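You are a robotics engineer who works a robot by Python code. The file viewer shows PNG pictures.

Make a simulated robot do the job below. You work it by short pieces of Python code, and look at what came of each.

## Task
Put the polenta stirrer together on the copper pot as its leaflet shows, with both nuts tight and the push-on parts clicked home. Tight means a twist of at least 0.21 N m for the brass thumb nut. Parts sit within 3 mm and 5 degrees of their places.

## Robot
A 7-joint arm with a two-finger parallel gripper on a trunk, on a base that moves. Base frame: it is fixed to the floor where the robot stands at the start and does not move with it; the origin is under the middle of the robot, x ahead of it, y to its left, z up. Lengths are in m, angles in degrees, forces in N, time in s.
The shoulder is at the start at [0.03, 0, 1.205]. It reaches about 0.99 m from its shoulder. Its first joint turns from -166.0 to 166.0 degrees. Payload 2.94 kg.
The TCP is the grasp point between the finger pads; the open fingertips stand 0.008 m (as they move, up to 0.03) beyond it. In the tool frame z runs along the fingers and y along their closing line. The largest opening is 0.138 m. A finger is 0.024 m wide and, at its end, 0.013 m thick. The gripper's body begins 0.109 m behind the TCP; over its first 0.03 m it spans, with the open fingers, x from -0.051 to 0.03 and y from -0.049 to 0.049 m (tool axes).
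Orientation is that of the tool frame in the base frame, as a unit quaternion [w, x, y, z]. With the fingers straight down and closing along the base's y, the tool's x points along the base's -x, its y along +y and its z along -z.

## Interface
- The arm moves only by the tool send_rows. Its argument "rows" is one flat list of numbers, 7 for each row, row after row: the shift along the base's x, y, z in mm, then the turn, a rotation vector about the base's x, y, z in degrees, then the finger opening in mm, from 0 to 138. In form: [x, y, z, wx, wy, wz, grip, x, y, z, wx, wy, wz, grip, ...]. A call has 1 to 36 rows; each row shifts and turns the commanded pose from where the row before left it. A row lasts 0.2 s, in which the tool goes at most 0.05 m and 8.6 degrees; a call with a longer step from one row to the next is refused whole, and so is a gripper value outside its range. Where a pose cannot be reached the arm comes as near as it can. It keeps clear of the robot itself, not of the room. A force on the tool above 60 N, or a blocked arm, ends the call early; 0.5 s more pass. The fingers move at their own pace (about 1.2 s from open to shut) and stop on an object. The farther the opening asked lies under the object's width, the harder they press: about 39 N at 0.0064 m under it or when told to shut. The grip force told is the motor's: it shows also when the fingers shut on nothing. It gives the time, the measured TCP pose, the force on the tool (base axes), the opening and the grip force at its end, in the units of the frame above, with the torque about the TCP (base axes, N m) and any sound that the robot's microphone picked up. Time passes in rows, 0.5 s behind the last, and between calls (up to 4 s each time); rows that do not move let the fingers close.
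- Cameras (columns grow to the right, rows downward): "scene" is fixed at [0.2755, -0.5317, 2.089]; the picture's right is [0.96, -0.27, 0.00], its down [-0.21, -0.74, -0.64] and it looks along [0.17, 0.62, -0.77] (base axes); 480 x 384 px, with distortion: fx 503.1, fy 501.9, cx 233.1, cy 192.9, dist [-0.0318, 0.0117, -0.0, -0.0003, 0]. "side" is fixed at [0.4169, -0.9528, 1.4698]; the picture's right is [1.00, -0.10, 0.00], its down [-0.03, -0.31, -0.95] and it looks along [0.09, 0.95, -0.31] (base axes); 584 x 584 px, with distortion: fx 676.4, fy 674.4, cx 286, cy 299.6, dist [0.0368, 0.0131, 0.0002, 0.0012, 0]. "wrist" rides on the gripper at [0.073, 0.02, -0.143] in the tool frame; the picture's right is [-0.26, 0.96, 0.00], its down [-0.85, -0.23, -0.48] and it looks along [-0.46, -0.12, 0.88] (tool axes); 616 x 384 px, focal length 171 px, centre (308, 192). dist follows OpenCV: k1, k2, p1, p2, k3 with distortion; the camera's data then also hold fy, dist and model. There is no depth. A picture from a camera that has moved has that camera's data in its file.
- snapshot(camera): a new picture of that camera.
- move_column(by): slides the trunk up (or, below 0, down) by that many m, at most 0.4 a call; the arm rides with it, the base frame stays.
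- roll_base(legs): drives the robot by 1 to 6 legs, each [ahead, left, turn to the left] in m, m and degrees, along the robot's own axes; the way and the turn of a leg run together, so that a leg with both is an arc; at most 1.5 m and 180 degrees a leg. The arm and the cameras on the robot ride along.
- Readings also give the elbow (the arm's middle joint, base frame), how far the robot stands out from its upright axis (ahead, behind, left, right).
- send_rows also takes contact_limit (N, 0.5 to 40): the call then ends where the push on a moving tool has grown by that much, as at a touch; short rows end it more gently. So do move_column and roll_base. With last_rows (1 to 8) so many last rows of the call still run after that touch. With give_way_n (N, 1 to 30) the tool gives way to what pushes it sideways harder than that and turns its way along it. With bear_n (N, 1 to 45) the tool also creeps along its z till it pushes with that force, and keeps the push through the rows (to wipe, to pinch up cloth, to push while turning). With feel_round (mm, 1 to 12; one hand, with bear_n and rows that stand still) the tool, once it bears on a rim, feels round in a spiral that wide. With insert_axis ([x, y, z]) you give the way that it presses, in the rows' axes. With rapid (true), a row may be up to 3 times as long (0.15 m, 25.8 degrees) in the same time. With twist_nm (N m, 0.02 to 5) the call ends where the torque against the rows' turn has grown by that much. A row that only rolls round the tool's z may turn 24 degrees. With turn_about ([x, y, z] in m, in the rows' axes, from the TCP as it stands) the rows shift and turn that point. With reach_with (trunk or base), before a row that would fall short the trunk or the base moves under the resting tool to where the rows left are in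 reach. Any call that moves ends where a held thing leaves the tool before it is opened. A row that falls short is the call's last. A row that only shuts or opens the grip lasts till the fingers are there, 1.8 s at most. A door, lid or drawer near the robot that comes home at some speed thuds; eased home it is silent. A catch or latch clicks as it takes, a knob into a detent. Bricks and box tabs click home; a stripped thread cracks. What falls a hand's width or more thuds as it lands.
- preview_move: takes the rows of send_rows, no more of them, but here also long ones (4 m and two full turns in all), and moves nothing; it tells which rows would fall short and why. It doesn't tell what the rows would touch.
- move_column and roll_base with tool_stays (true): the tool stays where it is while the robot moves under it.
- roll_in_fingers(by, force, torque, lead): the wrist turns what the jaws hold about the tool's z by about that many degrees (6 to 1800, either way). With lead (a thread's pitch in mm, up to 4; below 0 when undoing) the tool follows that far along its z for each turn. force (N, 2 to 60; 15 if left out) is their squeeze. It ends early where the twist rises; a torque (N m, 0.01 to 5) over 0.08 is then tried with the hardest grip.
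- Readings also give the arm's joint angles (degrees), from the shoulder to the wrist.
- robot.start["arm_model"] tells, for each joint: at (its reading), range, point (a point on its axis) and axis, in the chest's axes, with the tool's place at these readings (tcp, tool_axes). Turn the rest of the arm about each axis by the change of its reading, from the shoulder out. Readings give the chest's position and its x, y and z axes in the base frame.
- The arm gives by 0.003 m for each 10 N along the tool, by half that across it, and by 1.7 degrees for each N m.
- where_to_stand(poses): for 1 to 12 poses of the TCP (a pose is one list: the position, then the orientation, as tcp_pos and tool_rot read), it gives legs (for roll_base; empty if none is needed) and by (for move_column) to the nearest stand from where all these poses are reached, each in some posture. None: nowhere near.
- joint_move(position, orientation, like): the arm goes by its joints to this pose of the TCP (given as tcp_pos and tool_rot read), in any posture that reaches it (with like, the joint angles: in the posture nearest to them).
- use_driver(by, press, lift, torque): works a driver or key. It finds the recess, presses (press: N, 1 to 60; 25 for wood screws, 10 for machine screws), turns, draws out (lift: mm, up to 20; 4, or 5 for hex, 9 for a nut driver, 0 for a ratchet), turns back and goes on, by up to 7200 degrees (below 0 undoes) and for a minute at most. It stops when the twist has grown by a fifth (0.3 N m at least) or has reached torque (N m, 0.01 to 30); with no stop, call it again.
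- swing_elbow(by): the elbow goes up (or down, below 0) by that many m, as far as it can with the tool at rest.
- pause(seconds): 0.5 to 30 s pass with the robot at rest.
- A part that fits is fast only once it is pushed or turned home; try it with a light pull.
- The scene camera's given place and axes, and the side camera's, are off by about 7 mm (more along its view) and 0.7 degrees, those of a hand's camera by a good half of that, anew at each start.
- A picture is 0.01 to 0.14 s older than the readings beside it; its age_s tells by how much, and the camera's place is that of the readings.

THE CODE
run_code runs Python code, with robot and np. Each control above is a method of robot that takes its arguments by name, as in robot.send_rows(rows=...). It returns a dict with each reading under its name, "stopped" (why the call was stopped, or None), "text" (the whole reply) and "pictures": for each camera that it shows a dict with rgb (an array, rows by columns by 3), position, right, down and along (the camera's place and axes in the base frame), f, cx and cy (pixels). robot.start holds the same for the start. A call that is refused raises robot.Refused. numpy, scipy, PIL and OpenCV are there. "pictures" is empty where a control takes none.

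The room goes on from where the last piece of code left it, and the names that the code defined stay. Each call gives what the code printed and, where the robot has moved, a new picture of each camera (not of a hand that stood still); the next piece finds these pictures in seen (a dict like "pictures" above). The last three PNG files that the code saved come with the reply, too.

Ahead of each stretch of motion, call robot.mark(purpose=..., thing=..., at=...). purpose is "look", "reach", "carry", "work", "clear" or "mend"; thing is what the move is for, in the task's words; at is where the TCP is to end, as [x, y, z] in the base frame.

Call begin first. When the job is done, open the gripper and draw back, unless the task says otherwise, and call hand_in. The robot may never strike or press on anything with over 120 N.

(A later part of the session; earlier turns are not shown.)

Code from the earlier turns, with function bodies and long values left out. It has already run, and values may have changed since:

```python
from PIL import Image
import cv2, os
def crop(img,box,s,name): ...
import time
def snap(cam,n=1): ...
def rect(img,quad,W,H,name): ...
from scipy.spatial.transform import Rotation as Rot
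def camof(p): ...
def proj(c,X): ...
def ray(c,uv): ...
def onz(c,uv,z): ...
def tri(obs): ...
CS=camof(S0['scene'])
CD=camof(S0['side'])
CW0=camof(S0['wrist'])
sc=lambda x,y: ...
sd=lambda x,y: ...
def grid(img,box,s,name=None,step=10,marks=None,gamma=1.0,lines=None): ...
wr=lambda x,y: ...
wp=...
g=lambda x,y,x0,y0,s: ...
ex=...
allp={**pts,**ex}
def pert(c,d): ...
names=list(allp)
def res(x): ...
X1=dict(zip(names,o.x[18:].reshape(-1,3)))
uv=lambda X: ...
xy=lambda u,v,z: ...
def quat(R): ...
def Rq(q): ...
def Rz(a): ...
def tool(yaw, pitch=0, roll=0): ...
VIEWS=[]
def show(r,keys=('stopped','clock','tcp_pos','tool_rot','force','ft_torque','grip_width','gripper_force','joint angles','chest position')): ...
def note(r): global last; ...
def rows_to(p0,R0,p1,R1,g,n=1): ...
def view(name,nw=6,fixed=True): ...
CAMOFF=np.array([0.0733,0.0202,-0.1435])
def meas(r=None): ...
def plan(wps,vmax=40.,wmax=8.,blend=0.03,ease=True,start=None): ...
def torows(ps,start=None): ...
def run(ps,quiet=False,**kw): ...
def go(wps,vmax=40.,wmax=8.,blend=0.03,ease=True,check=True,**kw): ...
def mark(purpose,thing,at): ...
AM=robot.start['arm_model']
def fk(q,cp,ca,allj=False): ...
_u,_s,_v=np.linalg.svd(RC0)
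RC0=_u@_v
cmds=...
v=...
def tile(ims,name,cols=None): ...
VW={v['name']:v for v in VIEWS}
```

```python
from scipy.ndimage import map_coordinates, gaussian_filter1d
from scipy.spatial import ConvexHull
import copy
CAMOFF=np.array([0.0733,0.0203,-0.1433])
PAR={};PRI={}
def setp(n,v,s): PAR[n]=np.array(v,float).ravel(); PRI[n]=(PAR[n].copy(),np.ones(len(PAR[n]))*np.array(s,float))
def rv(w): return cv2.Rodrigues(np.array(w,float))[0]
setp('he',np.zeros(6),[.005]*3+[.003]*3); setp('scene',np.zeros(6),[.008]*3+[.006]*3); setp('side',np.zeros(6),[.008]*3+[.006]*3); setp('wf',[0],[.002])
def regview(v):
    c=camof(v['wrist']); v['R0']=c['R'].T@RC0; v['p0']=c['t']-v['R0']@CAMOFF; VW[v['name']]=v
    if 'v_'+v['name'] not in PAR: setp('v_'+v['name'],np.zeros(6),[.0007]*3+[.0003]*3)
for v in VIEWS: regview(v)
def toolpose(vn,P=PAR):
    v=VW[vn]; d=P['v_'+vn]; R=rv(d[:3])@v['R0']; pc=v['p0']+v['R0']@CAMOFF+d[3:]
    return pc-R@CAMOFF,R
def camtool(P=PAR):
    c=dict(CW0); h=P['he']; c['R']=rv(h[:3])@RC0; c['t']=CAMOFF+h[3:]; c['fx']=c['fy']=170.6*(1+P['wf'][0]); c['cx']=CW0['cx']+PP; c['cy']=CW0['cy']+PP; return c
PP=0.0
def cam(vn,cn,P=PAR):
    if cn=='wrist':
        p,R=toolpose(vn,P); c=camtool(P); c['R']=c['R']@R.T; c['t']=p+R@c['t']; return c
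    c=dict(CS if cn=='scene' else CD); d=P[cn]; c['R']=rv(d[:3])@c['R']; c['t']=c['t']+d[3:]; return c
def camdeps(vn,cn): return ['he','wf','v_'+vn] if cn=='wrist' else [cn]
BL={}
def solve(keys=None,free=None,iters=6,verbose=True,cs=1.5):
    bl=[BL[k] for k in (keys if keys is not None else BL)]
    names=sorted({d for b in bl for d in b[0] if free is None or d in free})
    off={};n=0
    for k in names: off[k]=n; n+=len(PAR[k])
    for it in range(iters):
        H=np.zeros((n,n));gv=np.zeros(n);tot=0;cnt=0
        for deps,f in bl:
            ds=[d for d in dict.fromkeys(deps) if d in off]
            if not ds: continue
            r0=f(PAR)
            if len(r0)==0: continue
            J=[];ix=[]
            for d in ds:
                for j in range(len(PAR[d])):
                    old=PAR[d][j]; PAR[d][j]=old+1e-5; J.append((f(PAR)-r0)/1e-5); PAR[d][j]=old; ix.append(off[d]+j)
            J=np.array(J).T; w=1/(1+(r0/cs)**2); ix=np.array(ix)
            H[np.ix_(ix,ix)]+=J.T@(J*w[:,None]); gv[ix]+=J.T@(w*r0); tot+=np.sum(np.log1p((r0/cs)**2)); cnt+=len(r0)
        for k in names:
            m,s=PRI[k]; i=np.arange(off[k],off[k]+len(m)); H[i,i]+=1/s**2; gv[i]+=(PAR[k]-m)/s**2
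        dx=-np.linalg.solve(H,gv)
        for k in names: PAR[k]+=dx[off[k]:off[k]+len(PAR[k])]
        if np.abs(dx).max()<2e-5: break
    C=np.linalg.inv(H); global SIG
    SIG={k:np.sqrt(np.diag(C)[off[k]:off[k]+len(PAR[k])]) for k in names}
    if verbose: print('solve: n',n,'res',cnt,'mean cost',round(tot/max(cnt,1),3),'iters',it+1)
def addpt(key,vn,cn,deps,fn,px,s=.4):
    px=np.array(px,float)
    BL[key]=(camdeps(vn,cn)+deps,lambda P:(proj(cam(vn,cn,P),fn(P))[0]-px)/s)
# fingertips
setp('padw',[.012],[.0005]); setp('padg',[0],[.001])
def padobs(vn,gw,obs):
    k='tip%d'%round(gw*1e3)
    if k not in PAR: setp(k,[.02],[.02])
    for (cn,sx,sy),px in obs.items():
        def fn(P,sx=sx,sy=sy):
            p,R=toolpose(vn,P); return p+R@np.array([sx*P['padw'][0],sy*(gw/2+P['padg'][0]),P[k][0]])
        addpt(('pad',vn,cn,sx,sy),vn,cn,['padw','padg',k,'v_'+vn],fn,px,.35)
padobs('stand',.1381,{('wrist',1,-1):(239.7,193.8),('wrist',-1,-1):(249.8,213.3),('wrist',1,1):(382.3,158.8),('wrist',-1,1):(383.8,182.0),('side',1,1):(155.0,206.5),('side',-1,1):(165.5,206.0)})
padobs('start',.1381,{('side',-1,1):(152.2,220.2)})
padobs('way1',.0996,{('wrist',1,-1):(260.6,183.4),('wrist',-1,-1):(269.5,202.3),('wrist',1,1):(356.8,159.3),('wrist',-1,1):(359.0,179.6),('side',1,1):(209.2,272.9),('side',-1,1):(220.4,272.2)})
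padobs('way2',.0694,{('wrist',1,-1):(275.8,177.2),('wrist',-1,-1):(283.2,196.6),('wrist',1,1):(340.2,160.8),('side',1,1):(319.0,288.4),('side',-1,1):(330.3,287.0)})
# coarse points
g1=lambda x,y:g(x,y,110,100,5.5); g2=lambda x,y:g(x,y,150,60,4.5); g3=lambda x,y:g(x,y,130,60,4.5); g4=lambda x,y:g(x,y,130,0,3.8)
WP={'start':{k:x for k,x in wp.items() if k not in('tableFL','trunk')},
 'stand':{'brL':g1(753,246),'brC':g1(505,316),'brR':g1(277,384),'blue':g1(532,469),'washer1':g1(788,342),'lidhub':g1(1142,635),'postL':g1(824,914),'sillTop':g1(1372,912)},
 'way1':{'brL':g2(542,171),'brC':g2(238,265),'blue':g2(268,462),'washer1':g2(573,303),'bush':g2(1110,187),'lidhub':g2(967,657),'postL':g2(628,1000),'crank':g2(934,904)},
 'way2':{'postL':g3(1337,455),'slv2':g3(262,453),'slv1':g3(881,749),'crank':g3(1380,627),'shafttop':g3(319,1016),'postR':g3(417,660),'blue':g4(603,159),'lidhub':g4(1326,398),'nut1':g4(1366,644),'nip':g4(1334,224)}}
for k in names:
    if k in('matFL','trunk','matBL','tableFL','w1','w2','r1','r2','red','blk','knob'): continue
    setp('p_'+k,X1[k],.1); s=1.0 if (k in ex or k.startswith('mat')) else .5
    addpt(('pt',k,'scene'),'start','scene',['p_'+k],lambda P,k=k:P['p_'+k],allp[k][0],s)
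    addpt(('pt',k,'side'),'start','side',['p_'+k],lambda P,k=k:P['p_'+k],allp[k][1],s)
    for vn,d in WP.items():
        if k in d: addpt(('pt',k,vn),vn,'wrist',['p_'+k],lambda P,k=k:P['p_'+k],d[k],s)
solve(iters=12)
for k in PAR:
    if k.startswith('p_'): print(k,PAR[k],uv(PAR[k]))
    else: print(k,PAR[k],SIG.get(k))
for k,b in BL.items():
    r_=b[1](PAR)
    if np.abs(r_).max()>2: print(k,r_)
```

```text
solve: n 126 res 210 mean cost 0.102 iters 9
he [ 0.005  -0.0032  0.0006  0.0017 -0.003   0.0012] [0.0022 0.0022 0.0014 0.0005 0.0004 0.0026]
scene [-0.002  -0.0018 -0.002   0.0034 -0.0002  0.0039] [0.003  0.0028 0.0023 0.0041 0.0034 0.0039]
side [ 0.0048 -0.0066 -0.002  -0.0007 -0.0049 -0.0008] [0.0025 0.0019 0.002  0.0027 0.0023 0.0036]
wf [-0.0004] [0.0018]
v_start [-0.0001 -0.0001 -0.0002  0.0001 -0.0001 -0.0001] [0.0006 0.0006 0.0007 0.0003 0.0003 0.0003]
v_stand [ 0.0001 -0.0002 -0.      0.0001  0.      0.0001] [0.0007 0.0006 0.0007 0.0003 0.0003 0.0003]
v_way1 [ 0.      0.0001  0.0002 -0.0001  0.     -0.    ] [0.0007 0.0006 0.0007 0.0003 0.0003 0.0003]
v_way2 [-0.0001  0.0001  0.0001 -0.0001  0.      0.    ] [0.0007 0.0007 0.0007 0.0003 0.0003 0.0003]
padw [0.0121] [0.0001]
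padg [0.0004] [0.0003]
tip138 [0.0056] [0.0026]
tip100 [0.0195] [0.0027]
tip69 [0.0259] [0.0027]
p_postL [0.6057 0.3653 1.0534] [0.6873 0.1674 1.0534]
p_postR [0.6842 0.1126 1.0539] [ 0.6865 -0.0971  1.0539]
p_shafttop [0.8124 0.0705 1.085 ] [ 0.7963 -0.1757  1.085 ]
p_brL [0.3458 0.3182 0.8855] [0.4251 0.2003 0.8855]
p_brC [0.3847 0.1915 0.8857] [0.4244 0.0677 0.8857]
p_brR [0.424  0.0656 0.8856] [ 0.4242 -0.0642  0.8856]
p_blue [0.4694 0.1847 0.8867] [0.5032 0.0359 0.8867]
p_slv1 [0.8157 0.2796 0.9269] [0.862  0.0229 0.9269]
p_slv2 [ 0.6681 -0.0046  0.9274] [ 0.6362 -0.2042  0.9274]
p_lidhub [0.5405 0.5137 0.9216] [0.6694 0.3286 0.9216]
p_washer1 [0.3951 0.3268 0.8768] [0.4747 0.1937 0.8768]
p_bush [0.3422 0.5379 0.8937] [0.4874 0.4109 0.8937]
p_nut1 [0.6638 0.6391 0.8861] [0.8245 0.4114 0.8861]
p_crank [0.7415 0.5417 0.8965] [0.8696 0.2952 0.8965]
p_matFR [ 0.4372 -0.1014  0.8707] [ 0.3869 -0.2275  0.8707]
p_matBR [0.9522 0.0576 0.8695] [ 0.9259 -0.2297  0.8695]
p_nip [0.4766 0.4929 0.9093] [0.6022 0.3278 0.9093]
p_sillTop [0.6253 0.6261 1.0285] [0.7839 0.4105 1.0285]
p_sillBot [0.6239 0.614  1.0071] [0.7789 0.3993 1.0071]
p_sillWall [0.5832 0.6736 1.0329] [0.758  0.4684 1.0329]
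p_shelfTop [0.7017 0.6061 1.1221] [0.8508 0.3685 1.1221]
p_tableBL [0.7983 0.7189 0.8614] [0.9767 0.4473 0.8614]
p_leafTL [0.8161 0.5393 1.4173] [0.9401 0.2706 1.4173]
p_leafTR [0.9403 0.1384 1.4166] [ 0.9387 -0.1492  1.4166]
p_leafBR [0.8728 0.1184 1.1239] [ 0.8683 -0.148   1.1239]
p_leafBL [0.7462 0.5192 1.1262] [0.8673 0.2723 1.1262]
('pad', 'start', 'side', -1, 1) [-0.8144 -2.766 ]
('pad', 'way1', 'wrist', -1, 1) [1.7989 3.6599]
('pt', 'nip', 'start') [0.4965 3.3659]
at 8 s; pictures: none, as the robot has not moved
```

```python
setp('tip138',[.008],[.0005]); 
BL.pop(('pad','start','side',-1,1)); BL.pop(('pad','way1','wrist',-1,1)); BL.pop(('pt','nip','start'))
solve(iters=8)
ANG=np.linspace(0,2*np.pi,72,endpoint=False); CIR=np.c_[np.cos(ANG),np.sin(ANG),0*ANG]
def circ(x,y,z,r): return CIR*r+np.array([x,y,z])
def rev(x,y,prof): return np.vstack([circ(x,y,z,r) for r,z in prof])
def box(x,y,a,l,w,z0,z1):
    e=np.array([np.cos(a),np.sin(a)]); f=np.array([-e[1],e[0]])
    return np.array([[*(np.array([x,y])+e*i*l/2+f*j*w/2),z] for i in(-1,1) for j in(-1,1) for z in(z0,z1)])
def tipz(gw): return float(np.interp(gw,[0,.02,.04,.0694,.0996,.1381],[.0285,.0298,.030,.0281,.0217,.008]))
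def handpolys(gw):
    t=tipz(gw); out=[]
    B=lambda x0,x1,y0,y1,z0,z1:np.array([[x,y,z] for x in(x0,x1) for y in(y0,y1) for z in(z0,z1)])
    for s in(-1,1):
        out+= [B(-.0125,.0125,s*gw/2,s*(gw/2+.014),t-.034,t),B(-.015,.015,s*gw/2,s*(gw/2+.021),t-.046,t-.028),B(-.0125,.0125,s*gw/2,s*(gw/2+.016),t-.075,t-.034),
               np.vstack([B(-.015,.015,s*(gw/2),s*(gw/2+.026),t-.088,t-.066),B(-.013,.013,s*.02,s*.047,-.112,-.108)])]
    out.append(B(-.03,.031,-.05,.05,-.135,-.109))
    return out
def handmask(vn,cn,dil=3):
    v=VW[vn]; p,R=toolpose(vn); c=cam(vn,cn); H,W=v[cn]['rgb'].shape[:2]; m=np.zeros((H,W),np.uint8)
    hp=handpolys(v['r']['grip_width'])
    if cn!='wrist': hp.append(np.array([[x,y,z] for x in(-.055,.09) for y in(-.05,.05) for z in(-.11,-.33)]))
    for k,b in enumerate(hp):
        if cn=='wrist' and k==8: cv2.fillPoly(m,[np.array([[100,384],[140,330],[300,297],[385,282],[480,281],[500,295],[590,384]])],1); continue
        q=proj(c,p+b@R.T); cv2.fillConvexPoly(m,cv2.convexHull(np.round(np.clip(q,-3000,3000)).astype(np.int32)),1)
    return cv2.dilate(m,np.ones((2*dil+1,2*dil+1),np.uint8))>0
def hullsamp(q,sp=1.2):
    h=q[ConvexHull(q).vertices]; e=np.roll(h,-1,0)-h; L=np.linalg.norm(e,axis=1); S=np.r_[0,np.cumsum(L)]
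    s=np.linspace(0,S[-1],max(12,int(S[-1]/sp)),endpoint=False); i=np.searchsorted(S,s,'right')-1; t=(s-S[i])/L[i]
    pt=h[i]+e[i]*t[:,None]; n=np.c_[e[i,1],-e[i,0]]/L[i][:,None]
    # leave out sharp corners
    turn=np.abs(np.arctan2(np.cross(np.roll(e,1,0),e),np.sum(np.roll(e,1,0)*e,1))); cor=h[turn>.6]
    ok=np.ones(len(pt),bool)
    if len(cor): ok=np.min(np.linalg.norm(pt[:,None]-cor[None],axis=2),1)>1.5
    return pt[ok],n[ok]
def chan(img,mode):
    if mode=='rgb': return img
    if mode=='lum': return img.mean(2,keepdims=True)*1.7
    if mode=='chroma': return (img-img.mean(2,keepdims=True))*1.5
def edges(img,pt,n,w=2.5,mode='rgb',sign=0,thr=6):
    a=chan(img,mode); ts=np.arange(-w-1,w+1.01,.25); X=pt[:,None,:]+n[:,None,:]*ts[None,:,None]
    x0,y0=np.maximum(np.floor(X.reshape(-1,2).min(0))-6,0).astype(int); x1,y1=np.ceil(X.reshape(-1,2).max(0)).astype(int)+7
    a=a[y0:y1,x0:x1]
    pr=np.stack([map_coordinates(a[:,:,k],[X[...,1]-y0,X[...,0]-x0],order=3,mode='nearest') for k in range(a.shape[2])],-1)
    d=gaussian_filter1d(pr,2.0,axis=1,order=1,mode='nearest')*4; gm=np.linalg.norm(d,axis=2)
    if sign: gm=gm*(np.sign(d.sum(2))==sign)
    sc_=gm*np.exp(-.5*(ts/(1.5*w))**2)
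    k=np.argmax(sc_[:,4:-4],1)+4; I=np.arange(len(pt)); a_,b_,c_=gm[I,k-1],gm[I,k],gm[I,k+1]
    den=a_-2*b_+c_; dl=np.where(den<-1e-6,.5*(a_-c_)/np.minimum(den,-1e-6),0); ok=(k>4)&(k<len(ts)-5)&(b_>thr)&(np.abs(dl)<2)
    return pt+n*(ts[k]+dl*.25)[:,None],ok,b_
CUR={}; MEAS={}
def curve(name,deps,fn,mode='rgb',sign=0,sel=None,sp=1.2): CUR[name]=dict(deps=deps,fn=fn,mode=mode,sign=sign,sel=sel,sp=sp)
_MC={}
def observe(name,vn,cn,w=2.0,s=.35,excl=None,sel=None,mask=True,mode=None,thr=6):
    C=CUR[name]; c=cam(vn,cn); X=C['fn'](PAR); key=('cv',name,vn,cn); BL.pop(key,None); MEAS.pop(key,None)
    if ((X-c['t'])@c['R'][2]).min()<.02: return 0
    img=VW[vn][cn]['mean']; pt,n=hullsamp(proj(c,X),C['sp']); H,W=img.shape[:2]
    ok=(pt[:,0]>4)&(pt[:,0]<W-5)&(pt[:,1]>4)&(pt[:,1]<H-5); pt,n=pt[ok],n[ok]
    if mask and len(pt):
        if (vn,cn) not in _MC: _MC[(vn,cn)]=handmask(vn,cn,2)
        ok=~_MC[(vn,cn)][np.round(pt[:,1]).astype(int),np.round(pt[:,0]).astype(int)]; pt,n=pt[ok],n[ok]
    for f in (C['sel'],sel):
        if f is not None and len(pt): ok=f(pt,n,c); pt,n=pt[ok],n[ok]
    for Xo in (excl or []):
        if not len(pt): break
        h=cv2.convexHull(proj(c,Xo).astype(np.float32)); ok=np.array([cv2.pointPolygonTest(h,(float(a),float(b)),True)<-2 for a,b in pt]); pt,n=pt[ok],n[ok]
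    if len(pt)<4: return 0
    m,ok,st=edges(img,pt,n,w,mode or C['mode'],C['sign'],thr); m,n,st=m[ok],n[ok],st[ok]
    if len(m)<4: return 0
    sg=s*np.sqrt(1+(12/st)**2)*max(1,np.sqrt(len(m)/40)); nm=np.sum(n*m,1); MEAS[key]=(m,n,sg)
    BL[key]=(camdeps(vn,cn)+C['deps'],lambda P:((proj(cam(vn,cn,P),C['fn'](P))@n.T).max(0)-nm)/sg)
    return len(m)
def overlay(vn,cn,boxx,s,names,name=None,gamma=.8,extra=None,pts_=True,step=10):
    c=cam(vn,cn); L=[]
    for X in [CUR[k]['fn'](PAR) for k in names]+list(extra or []):
        if ((X-c['t'])@c['R'][2]).min()<.01: continue
        q=proj(c,X); h=q[ConvexHull(q).vertices]; L.append(np.vstack([h,h[:1]]))
    o=grid(VW[vn][cn]['mean'],boxx,s,None,step,gamma=gamma,lines=L)
    if pts_:
        for k in names:
            if ('cv',k,vn,cn) in MEAS:
                for x,y in MEAS[('cv',k,vn,cn)][0]: cv2.circle(o,(int(round((x-boxx[0])*s+(s-1)/2)),int(round((y-boxx[1])*s+(s-1)/2))),1,(255,0,255),-1)
    if name: Image.fromarray(o).save(name)
    return o
def rms(key): 
    r_=BL[key][1](PAR)*MEAS[key][2]; return len(r_),round(float(np.median(np.abs(r_))),2),round(float(np.median(r_)),2)
setp('zm',[.8675],.01)
Z=lambda P:P['zm'][0]
pc=(PAR['p_postL']+PAR['p_postR'])/2
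setp('pot',[pc[0],pc[1]],.02); setp('potd',[.104,.098,.097],.02)   # rim radius, rim height, foot radius
curve('rim',['pot','potd','zm'],lambda P:rev(*P['pot'],[(P['potd'][0],Z(P)+P['potd'][1]-.002),(P['potd'][0]-.001,Z(P)+P['potd'][1]),(P['potd'][2],Z(P)+.008),(P['potd'][2]-.004,Z(P)+.002)]),'chroma',sp=2)
setp('br',[*PAR['p_brC'][:2],np.radians(107.3)],[.02,.02,.1]); setp('brd',[.30,.04,.012,.132,.009,.005],.02)
curve('bridge',['br','brd','zm'],lambda P:box(*P['br'],P['brd'][0],P['brd'][1],Z(P),Z(P)+P['brd'][2]),'chroma',sp=2)
for nm,sg_,ri in(('brhL',1,5),('brhC',0,4),('brhR',-1,5)):
    curve(nm,['br','brd','zm'],lambda P,sg_=sg_,ri=ri:circ(P['br'][0]+sg_*P['brd'][3]*np.cos(P['br'][2]),P['br'][1]+sg_*P['brd'][3]*np.sin(P['br'][2]),Z(P)+P['brd'][2],P['brd'][ri]),'lum',1)
def cyl(name,x,y,r,h,mode='rgb',sign=0,dn=None,ch=0.0007):
    dn=dn or name+'d'; setp(name,[x,y],.02)
    if dn not in PAR: setp(dn,[r,h],.01)
    curve(name,[name,dn,'zm'],lambda P:rev(*P[name],[(P[dn][0]-ch,Z(P)),(P[dn][0],Z(P)+ch),(P[dn][0],Z(P)+P[dn][1]-ch),(P[dn][0]-ch,Z(P)+P[dn][1])]),mode,sign)
cyl('blue',*PAR['p_blue'][:2],.015,.014,'chroma'); cyl('slv1',*PAR['p_slv1'][:2],.01,.056,'lum',1,'slvd'); cyl('slv2',*PAR['p_slv2'][:2],.01,.056,'lum',1,'slvd')
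cyl('red',*(X1['red'][:2]+[-.001,-.003]),.0105,.022,'chroma',ch=.003); cyl('blk',*(X1['blk'][:2]+[-.001,-.003]),.0105,.02,'lum',1,ch=.003)
NM=['rim','bridge','brhL','brhC','brhR','blue','slv1','slv2','red','blk']
overlay('way1','wrist',(80,60,470,330),3.8,NM,'a.png'); overlay('way2','wrist',(130,0,470,240),4.2,NM,'b.png'); overlay('start','side',(160,300,440,480),5,NM,'c.png');
```

```text
solve: n 126 res 204 mean cost 0.073 iters 4
at 8 s; pictures: a.png, b.png, c.png
```

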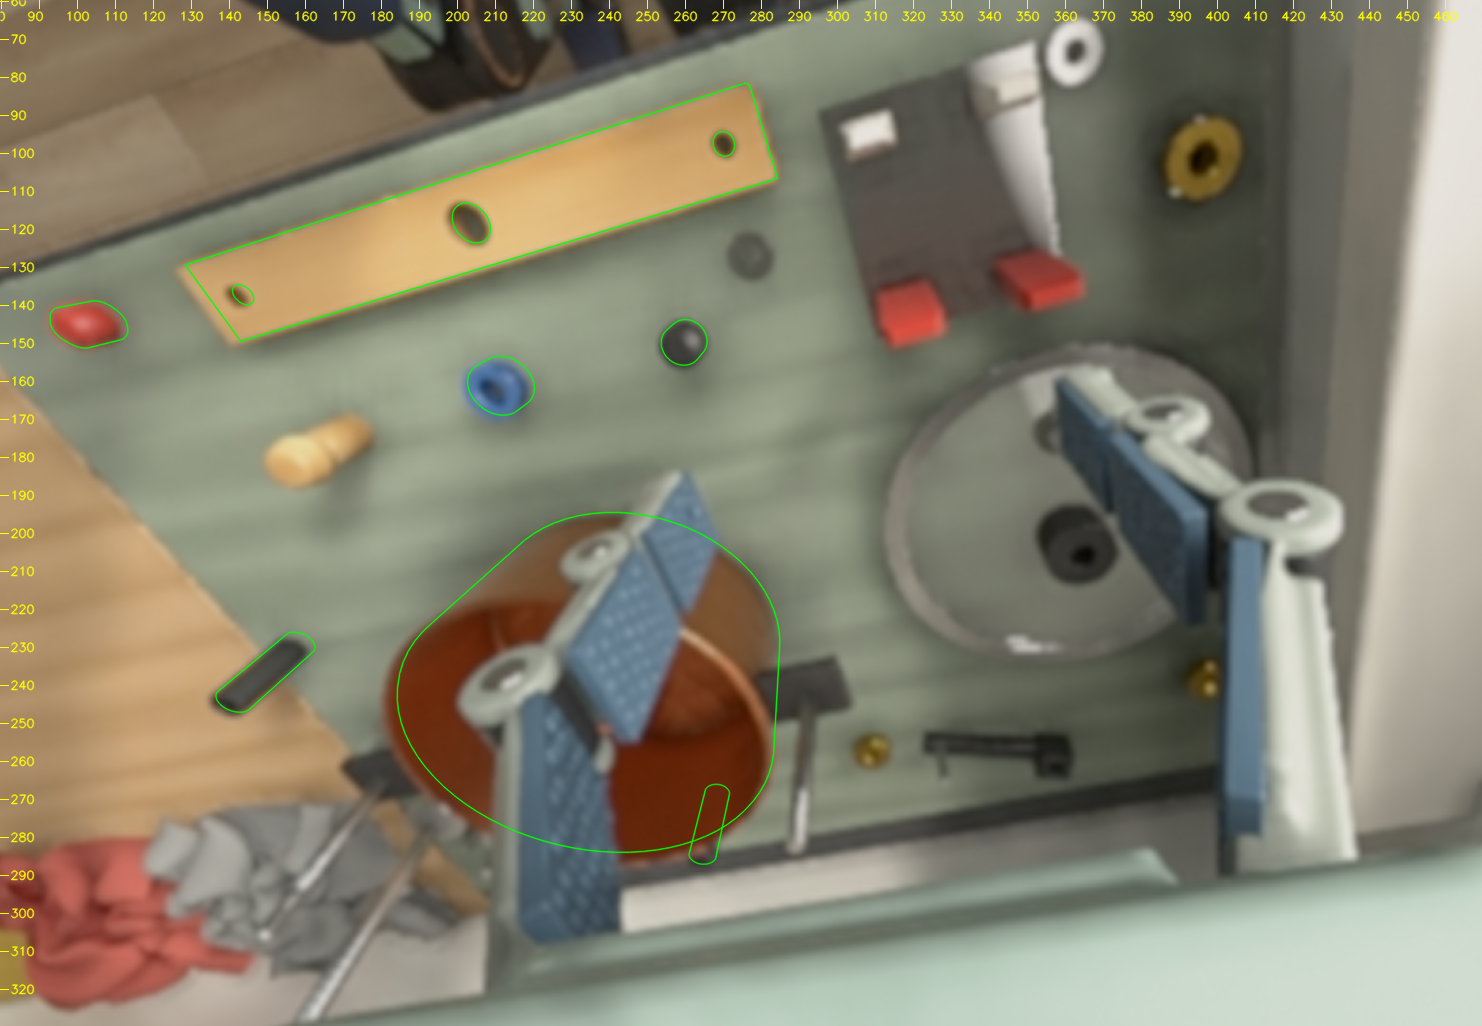

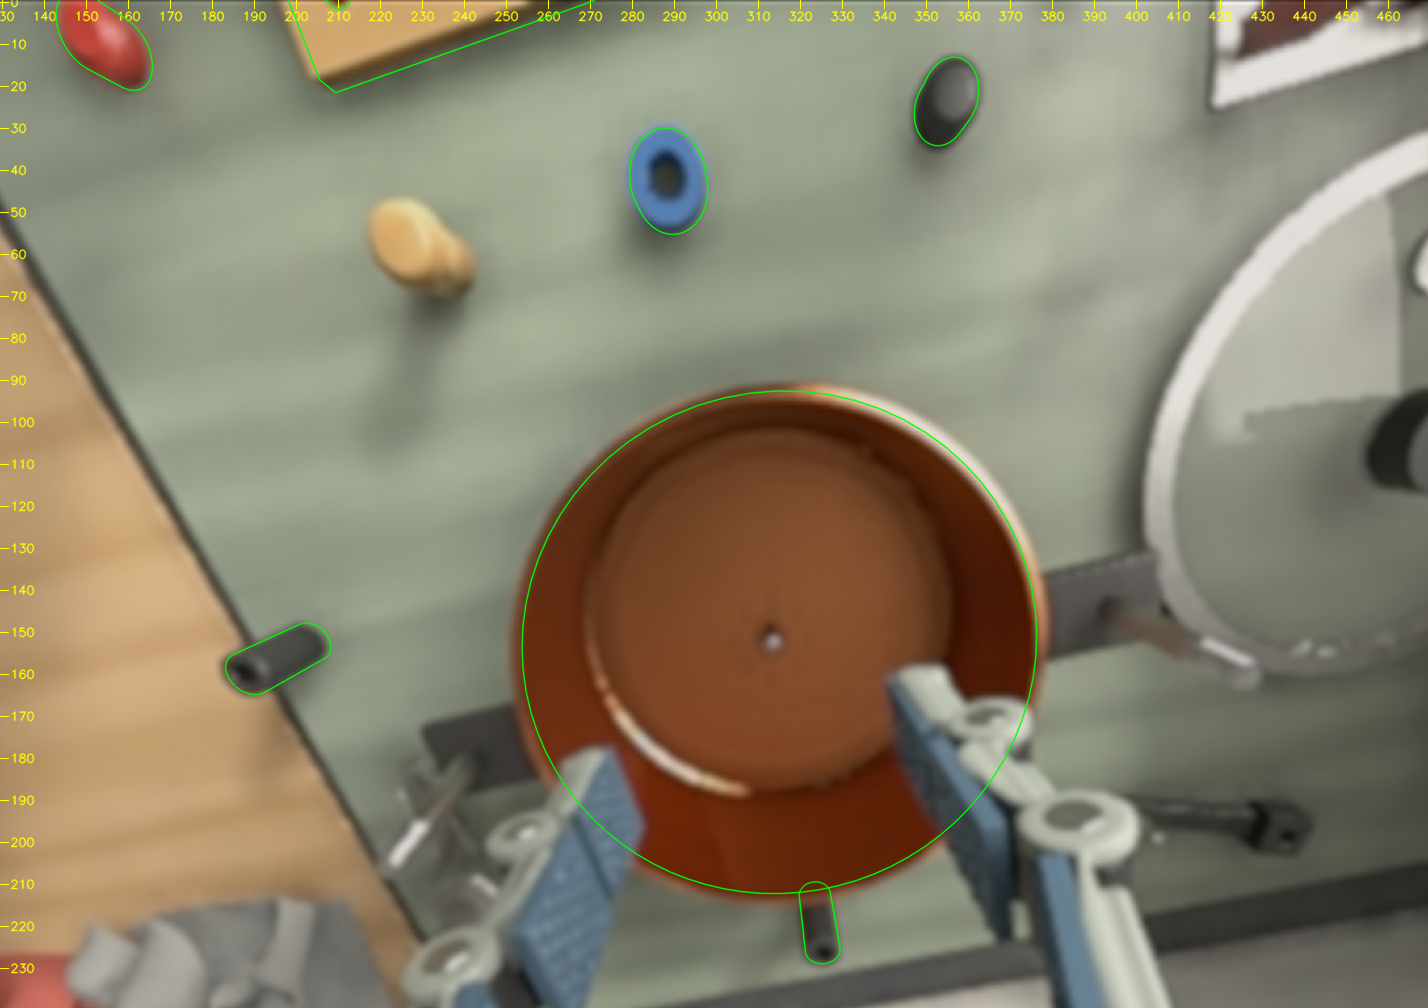

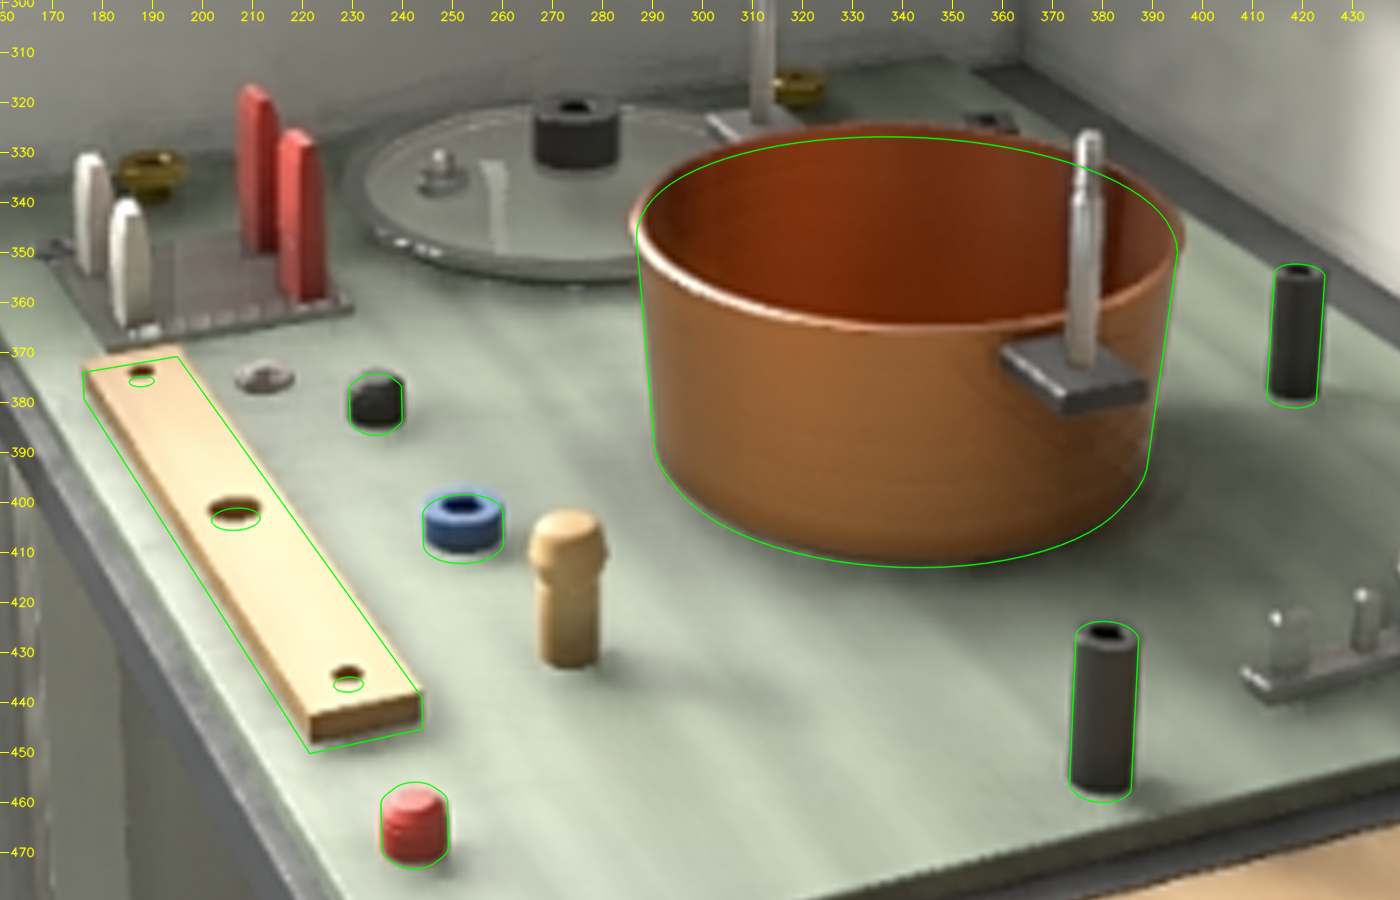

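```python
PAR['zm'][0]=.871; PAR['potd'][:]=[.106,.098,.096]; PAR['brd'][0]=.304; PAR['slvd'][:]=[.0095,.053]; PAR['redd'][:]=[.0095,.02]; PAR['blkd'][1]=.018
def potX(): return CUR['rim']['fn'](PAR)
def ears():
    a=np.arctan2(*(PAR['p_postL']-PAR['p_postR'])[[1,0]]); o_=[]
    for s in(-1,1):
        c_=PAR['pot']+s*.13*np.array([np.cos(a),np.sin(a)]); o_.append(box(*c_,a,.056,.042,.958,.974)); o_.append(box(*c_,a,.014,.014,.97,1.055))
    return o_
def obsall(w,rgb=False):
    for vn in ('start','stand','way1','way2'):
        for k in NM:
            if k=='slv1' and vn!='way2': continue
            ex_=ears() if k=='rim' else ([potX()] if k=='slv1' else None)
            observe(k,vn,'wrist',w,excl=ex_,mode='rgb' if (rgb and CUR[k]['mode']=='chroma') else None)
    for cn in('side','scene'):
        for k in NM: observe(k,'start',cn,w,s=.3,excl=ears() if k=='rim' else None,mode='rgb' if (rgb and CUR[k]['mode']=='chroma') else None)
t=time.time()
obsall(2.5); solve(); obsall(1.5,True); solve(); obsall(1.25,True); solve(); print(time.time()-t)
for k in PAR:
    if not k.startswith('p_'): print(k,PAR[k],SIG.get(k))
for k in ('postL','postR','shafttop'): print(k,PAR['p_'+k])
for k in MEAS: print(k[1:],rms(k),end='; ')
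overlay('way1','wrist',(80,60,470,330),3.8,NM,'a.png'); overlay('way2','wrist',(130,0,470,240),4.2,NM,'b.png'); overlay('start','side',(160,300,440,480),5,NM,'c.png');
```

```text
solve: n 159 res 2470 mean cost 0.188 iters 6
solve: n 159 res 2447 mean cost 0.202 iters 6
solve: n 159 res 2471 mean cost 0.182 iters 6
7.839076042175293
he [ 0.0002 -0.0038 -0.0003  0.0006 -0.0034  0.0036] [0.0009 0.0009 0.001  0.0004 0.0002 0.0007]
scene [ 0.0037 -0.0006 -0.0036  0.0065  0.0071  0.0057] [0.0017 0.0015 0.0011 0.0021 0.0022 0.0021]
side [ 0.0071 -0.0065 -0.0038 -0.0006 -0.0013 -0.001 ] [0.0006 0.0011 0.0007 0.0015 0.0016 0.0011]
wf [-0.001] [0.0015]
v_start [-0.0003  0.0002 -0.0004 -0.0002 -0.0002  0.0002] [0.0006 0.0006 0.0005 0.0003 0.0003 0.0003]
v_stand [ 0.0001 -0.001   0.0004  0.0003  0.0001  0.0002] [0.0005 0.0005 0.0005 0.0003 0.0003 0.0003]
v_way1 [ 0.0003  0.0007  0.0003  0.     -0.0001 -0.0003] [0.0005 0.0005 0.0004 0.0002 0.0002 0.0002]
v_way2 [-0.      0.0001 -0.0003 -0.0001  0.0002 -0.    ] [0.0006 0.0006 0.0005 0.0003 0.0003 0.0002]
padw [0.0121] [0.0001]
padg [0.0003] [0.0002]
tip138 [0.0079] [0.0005]
tip100 [0.0215] [0.0007]
tip69 [0.0282] [0.0007]
zm [0.8706] [0.0007]
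pot [0.6439 0.2378] [0.0004 0.0004]
potd [0.105  0.0993 0.0971] [0.0002 0.0003 0.0002]
br [0.3844 0.1926 1.8693] [0.0004 0.0003 0.0011]
brd [0.3028 0.0388 0.0132 0.1318 0.0096 0.0049] [0.0005 0.0002 0.0002 0.0002 0.0001 0.0001]
blue [0.4687 0.1847] [0.0004 0.0003]
blued [0.0142 0.0153] [0.0001 0.0003]
slv1 [0.8147 0.2786] [0.0006 0.0005]
slvd [0.0103 0.053 ] [0.0001 0.0002]
slv2 [ 0.6671 -0.005 ] [0.0006 0.0006]
red [ 0.442  -0.0223] [0.0005 0.0006]
redd [0.0109 0.0169] [0.0001 0.0002]
blk [0.4397 0.2907] [0.0003 0.0003]
blkd [0.0115 0.0183] [0.0001 0.0003]
postL [0.6056 0.3656 1.0503]
postR [0.6835 0.1132 1.0517]
shafttop [0.8114 0.0714 1.0823]
('rim', 'start', 'wrist') (78, 0.14, -0.02); ('bridge', 'start', 'wrist') (85, 0.17, 0.11); ('brhL', 'start', 'wrist') (12, 0.31, 0.31); ('brhC', 'start', 'wrist') (16, 0.23, 0.21); ('blue', 'start', 'wrist') (24, 0.15, 0.08); ('slv2', 'start', 'wrist') (32, 0.2, 0.2); ('blk', 'start', 'wrist') (21, 0.26, 0.05); ('rim', 'stand', 'wrist') (23, 0.11, -0.03); ('bridge', 'stand', 'wrist') (114, 0.13, -0.01); ('brhL', 'stand', 'wrist') (12, 0.23, 0.23); ('brhC', 'stand', 'wrist') (18, 0.21, 0.21); ('brhR', 'stand', 'wrist') (12, 0.12, -0.07); ('blue', 'stand', 'wrist') (29, 0.18, 0.09); ('slv2', 'stand', 'wrist') (40, 0.2, 0.2); ('red', 'stand', 'wrist') (26, 0.19, 0.19); ('blk', 'stand', 'wrist') (23, 0.09, 0.05); ('rim', 'way1', 'wrist') (65, 0.22, -0.06); ('bridge', 'way1', 'wrist') (174, 0.18, -0.17); ('brhL', 'way1', 'wrist') (15, 0.17, 0.05); ('brhC', 'way1', 'wrist') (28, 0.09, 0.01); ('brhR', 'way1', 'wrist') (13, 0.13, 0.07); ('blue', 'way1', 'wrist') (41, 0.18, -0.02); ('slv2', 'way1', 'wrist') (56, 0.19, 0.17); ('red', 'way1', 'wrist') (40, 0.09, 0.03); ('blk', 'way1', 'wrist') (33, 0.06, 0.02); ('rim', 'way2', 'wrist') (112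, 0.39, -0.0); ('bridge', 'way2', 'wrist') (34, 0.16, 0.07); ('blue', 'way2', 'wrist') (52, 0.26, -0.04); ('slv1', 'way2', 'wrist') (28, 0.14, 0.14); ('slv2', 'way2', 'wrist') (51, 0.09, -0.02); ('red', 'way2', 'wrist') (38, 0.14, -0.02); ('blk', 'way2', 'wrist') (50, 0.2, 0.08); ('rim', 'start', 'side') (129, 0.32, 0.04); ('bridge', 'start', 'side') (105, 0.12, 0.1); ('brhL', 'start', 'side') (12, 0.15, -0.13); ('brhC', 'start', 'side') (20, 0.15, -0.12); ('brhR', 'start', 'side') (12, 0.13, -0.13); ('blue', 'start', 'side') (33, 0.19, 0.06); ('slv1', 'start', 'side') (56, 0.1, -0.01); ('slv2', 'start', 'side') (68, 0.16, -0.03); ('red', 'start', 'side') (38, 0.21, -0.17); ('blk', 'start', 'side') (31, 0.15, -0.15); ('rim', 'start', 'scene') (89, 0.41, -0.07); ('bridge', 'start', 'scene') (101, 0.27, 0.27); ('brhL', 'start', 'scene') (12, 0.24, -0.2); ('brhC', 'start', 'scene') (16, 0.13, -0.13); ('brhR', 'start', 'scene') (12, 0.13, -0.13); ('blue', 'start', 'scene') (23, 0.12, -0.07); ('slv1', 'start', 'scene') (34, 0.14, -0.13); ('slv2', 'start', 'scene') (35, 0.19, -0.18); ('red', 'start', 'scene') (24, 0.19, 0.04); ('blk', 'start', 'scene') (22, 0.21, -0.21);
at 8 s; pictures: a.png, b.png, c.png
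```

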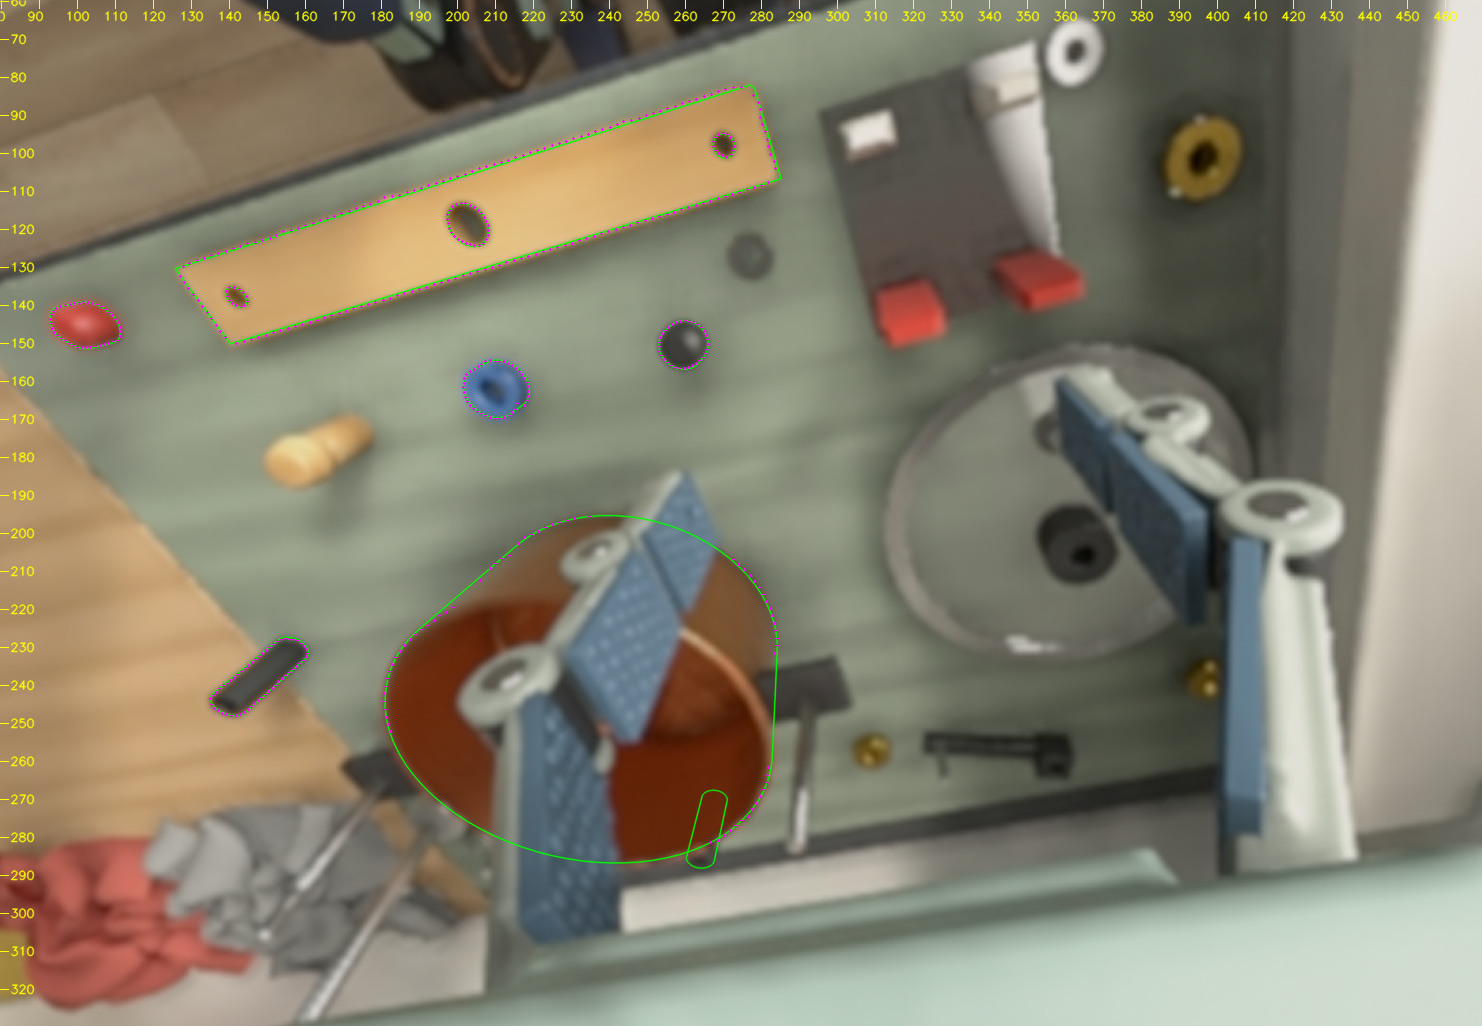

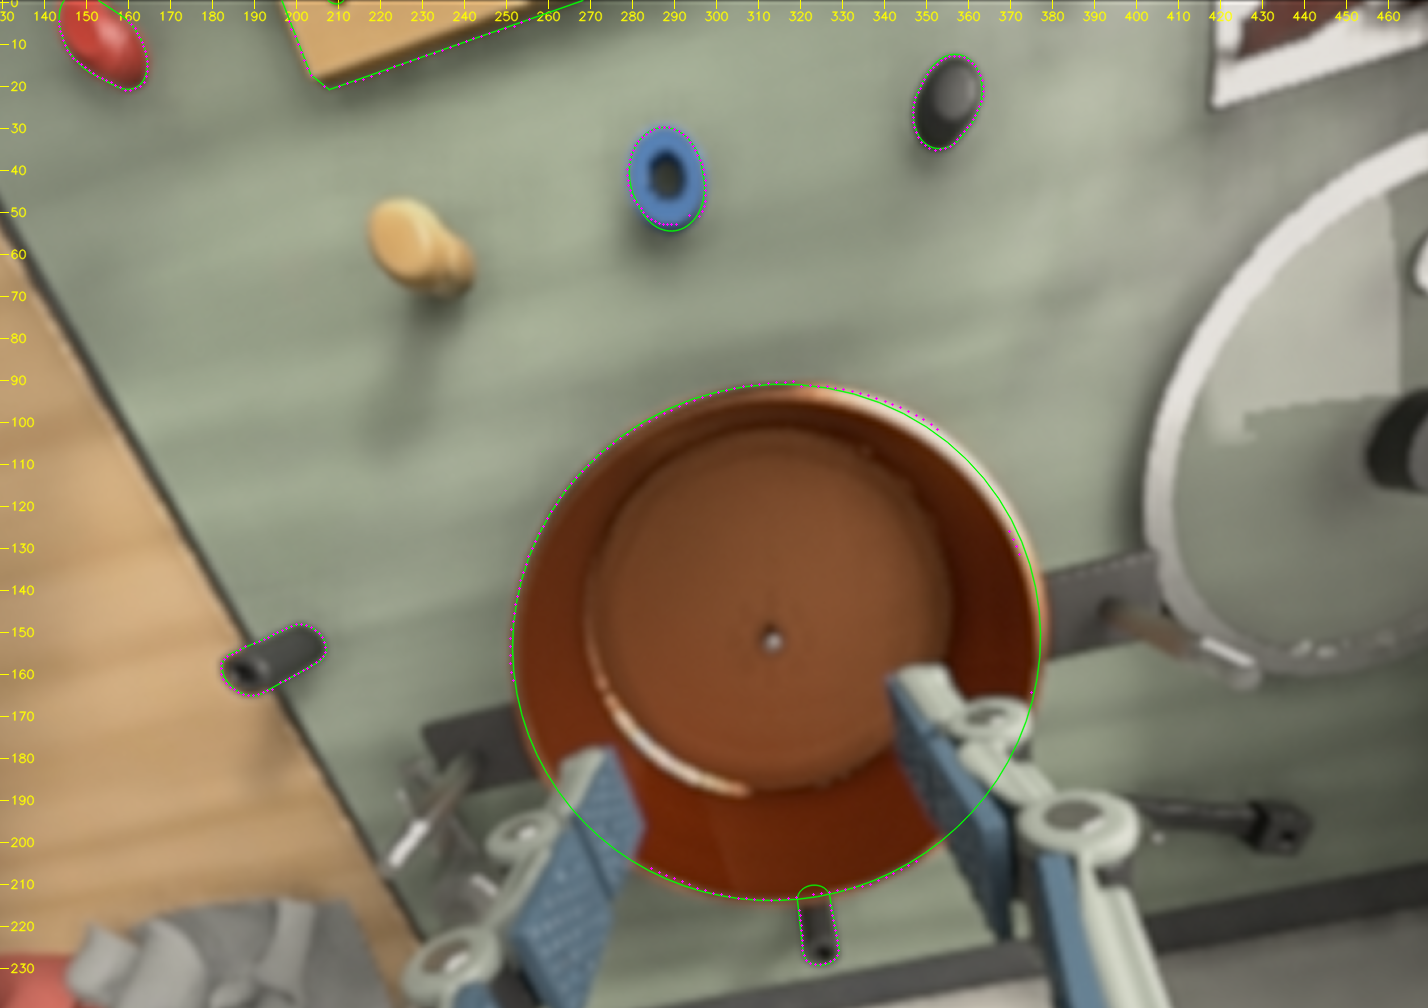

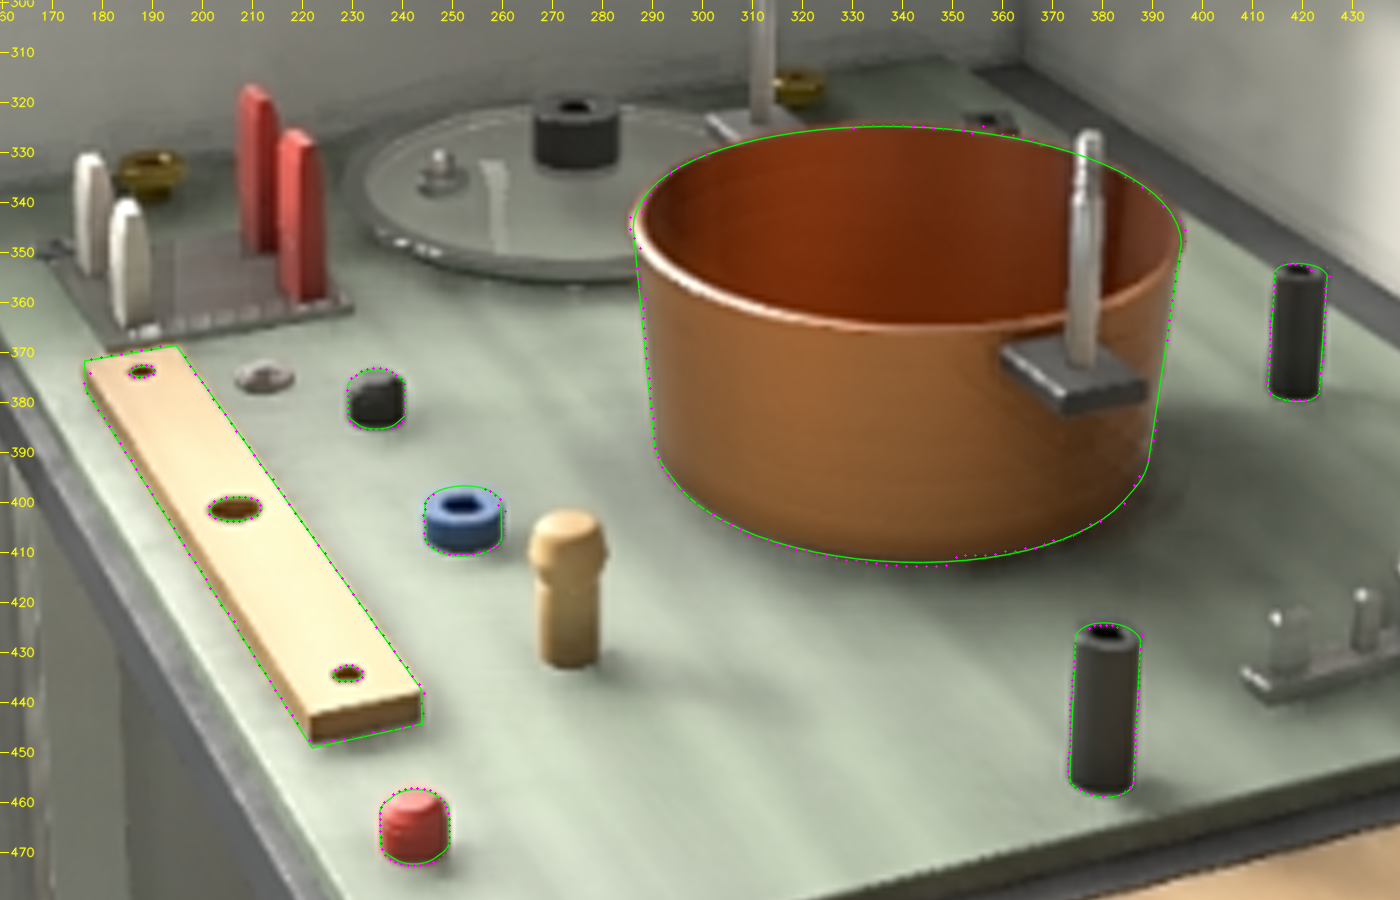

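```python
cS=cam('start','scene'); cD=cam('start','side')
a=onz(cS,sc(994,788),.880); b=onz(cS,sc(1194,652),.880); print(a,b,np.degrees(np.arctan2(*(b-a)[[1,0]])),np.linalg.norm(b-a),(a+b)/2)
gb=lambda x,y:g(x,y,400,300,8)
for nm,p_ in (('near R bottom',gb(107,1130)),('far R bottom',gb(730,968)),('near L bottom',gb(68,1098))): print(nm,onz(cD,p_,PAR['zm'][0]))
setp('sh',[.8112,.0712,np.radians(27)],[.02,.02,.3])
def shaftparts(x,y,a,z0):
    e=np.array([np.cos(a),np.sin(a)]); c_=np.array([x,y])
    return [rev(x,y,[(.0195,z0),(.0195,z0+.030),(.007,z0+.036)]),rev(x,y,[(.007,z0+.036),(.007,z0+.176)]),box(x,y,a,.011,.011,z0+.176,z0+.2),rev(x,y,[(.004,z0+.2),(.004,z0+.213)]),box(x,y,a,.166,.016,z0+.004,z0+.010)]+\
      [box(*(c_+e*s*.069),a,.014,.005,z0+.01,z0+.03) for s in(-1,1)]+[box(*(c_+e*s*.04),a,.006,.006,z0+.01,z0+.03) for s in(-1,1)]
E=shaftparts(*PAR['sh'],PAR['zm'][0])
tile([overlay('start','side',(400,305,500,450),8,[],extra=E),grid(VW['start']['side']['mean'],(400,305,500,450),8)],'a.png')
tile([overlay('start','scene',(325,222,395,302),11,[],extra=E),grid(VW['start']['scene']['mean'],(325,222,395,302),11)],'b.png')
```

```text
[0.7304 0.0416 0.88  ] [0.8902 0.0956 0.88  ] 18.682161884490792 0.16861132440040977 [0.8103 0.0686 0.88  ]
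near R bottom [0.7341 0.0357 0.8706]
far R bottom [0.8926 0.0908 0.8706]
near L bottom [0.7295 0.0495 0.8706]
at 8 s; pictures: a.png, b.png
```

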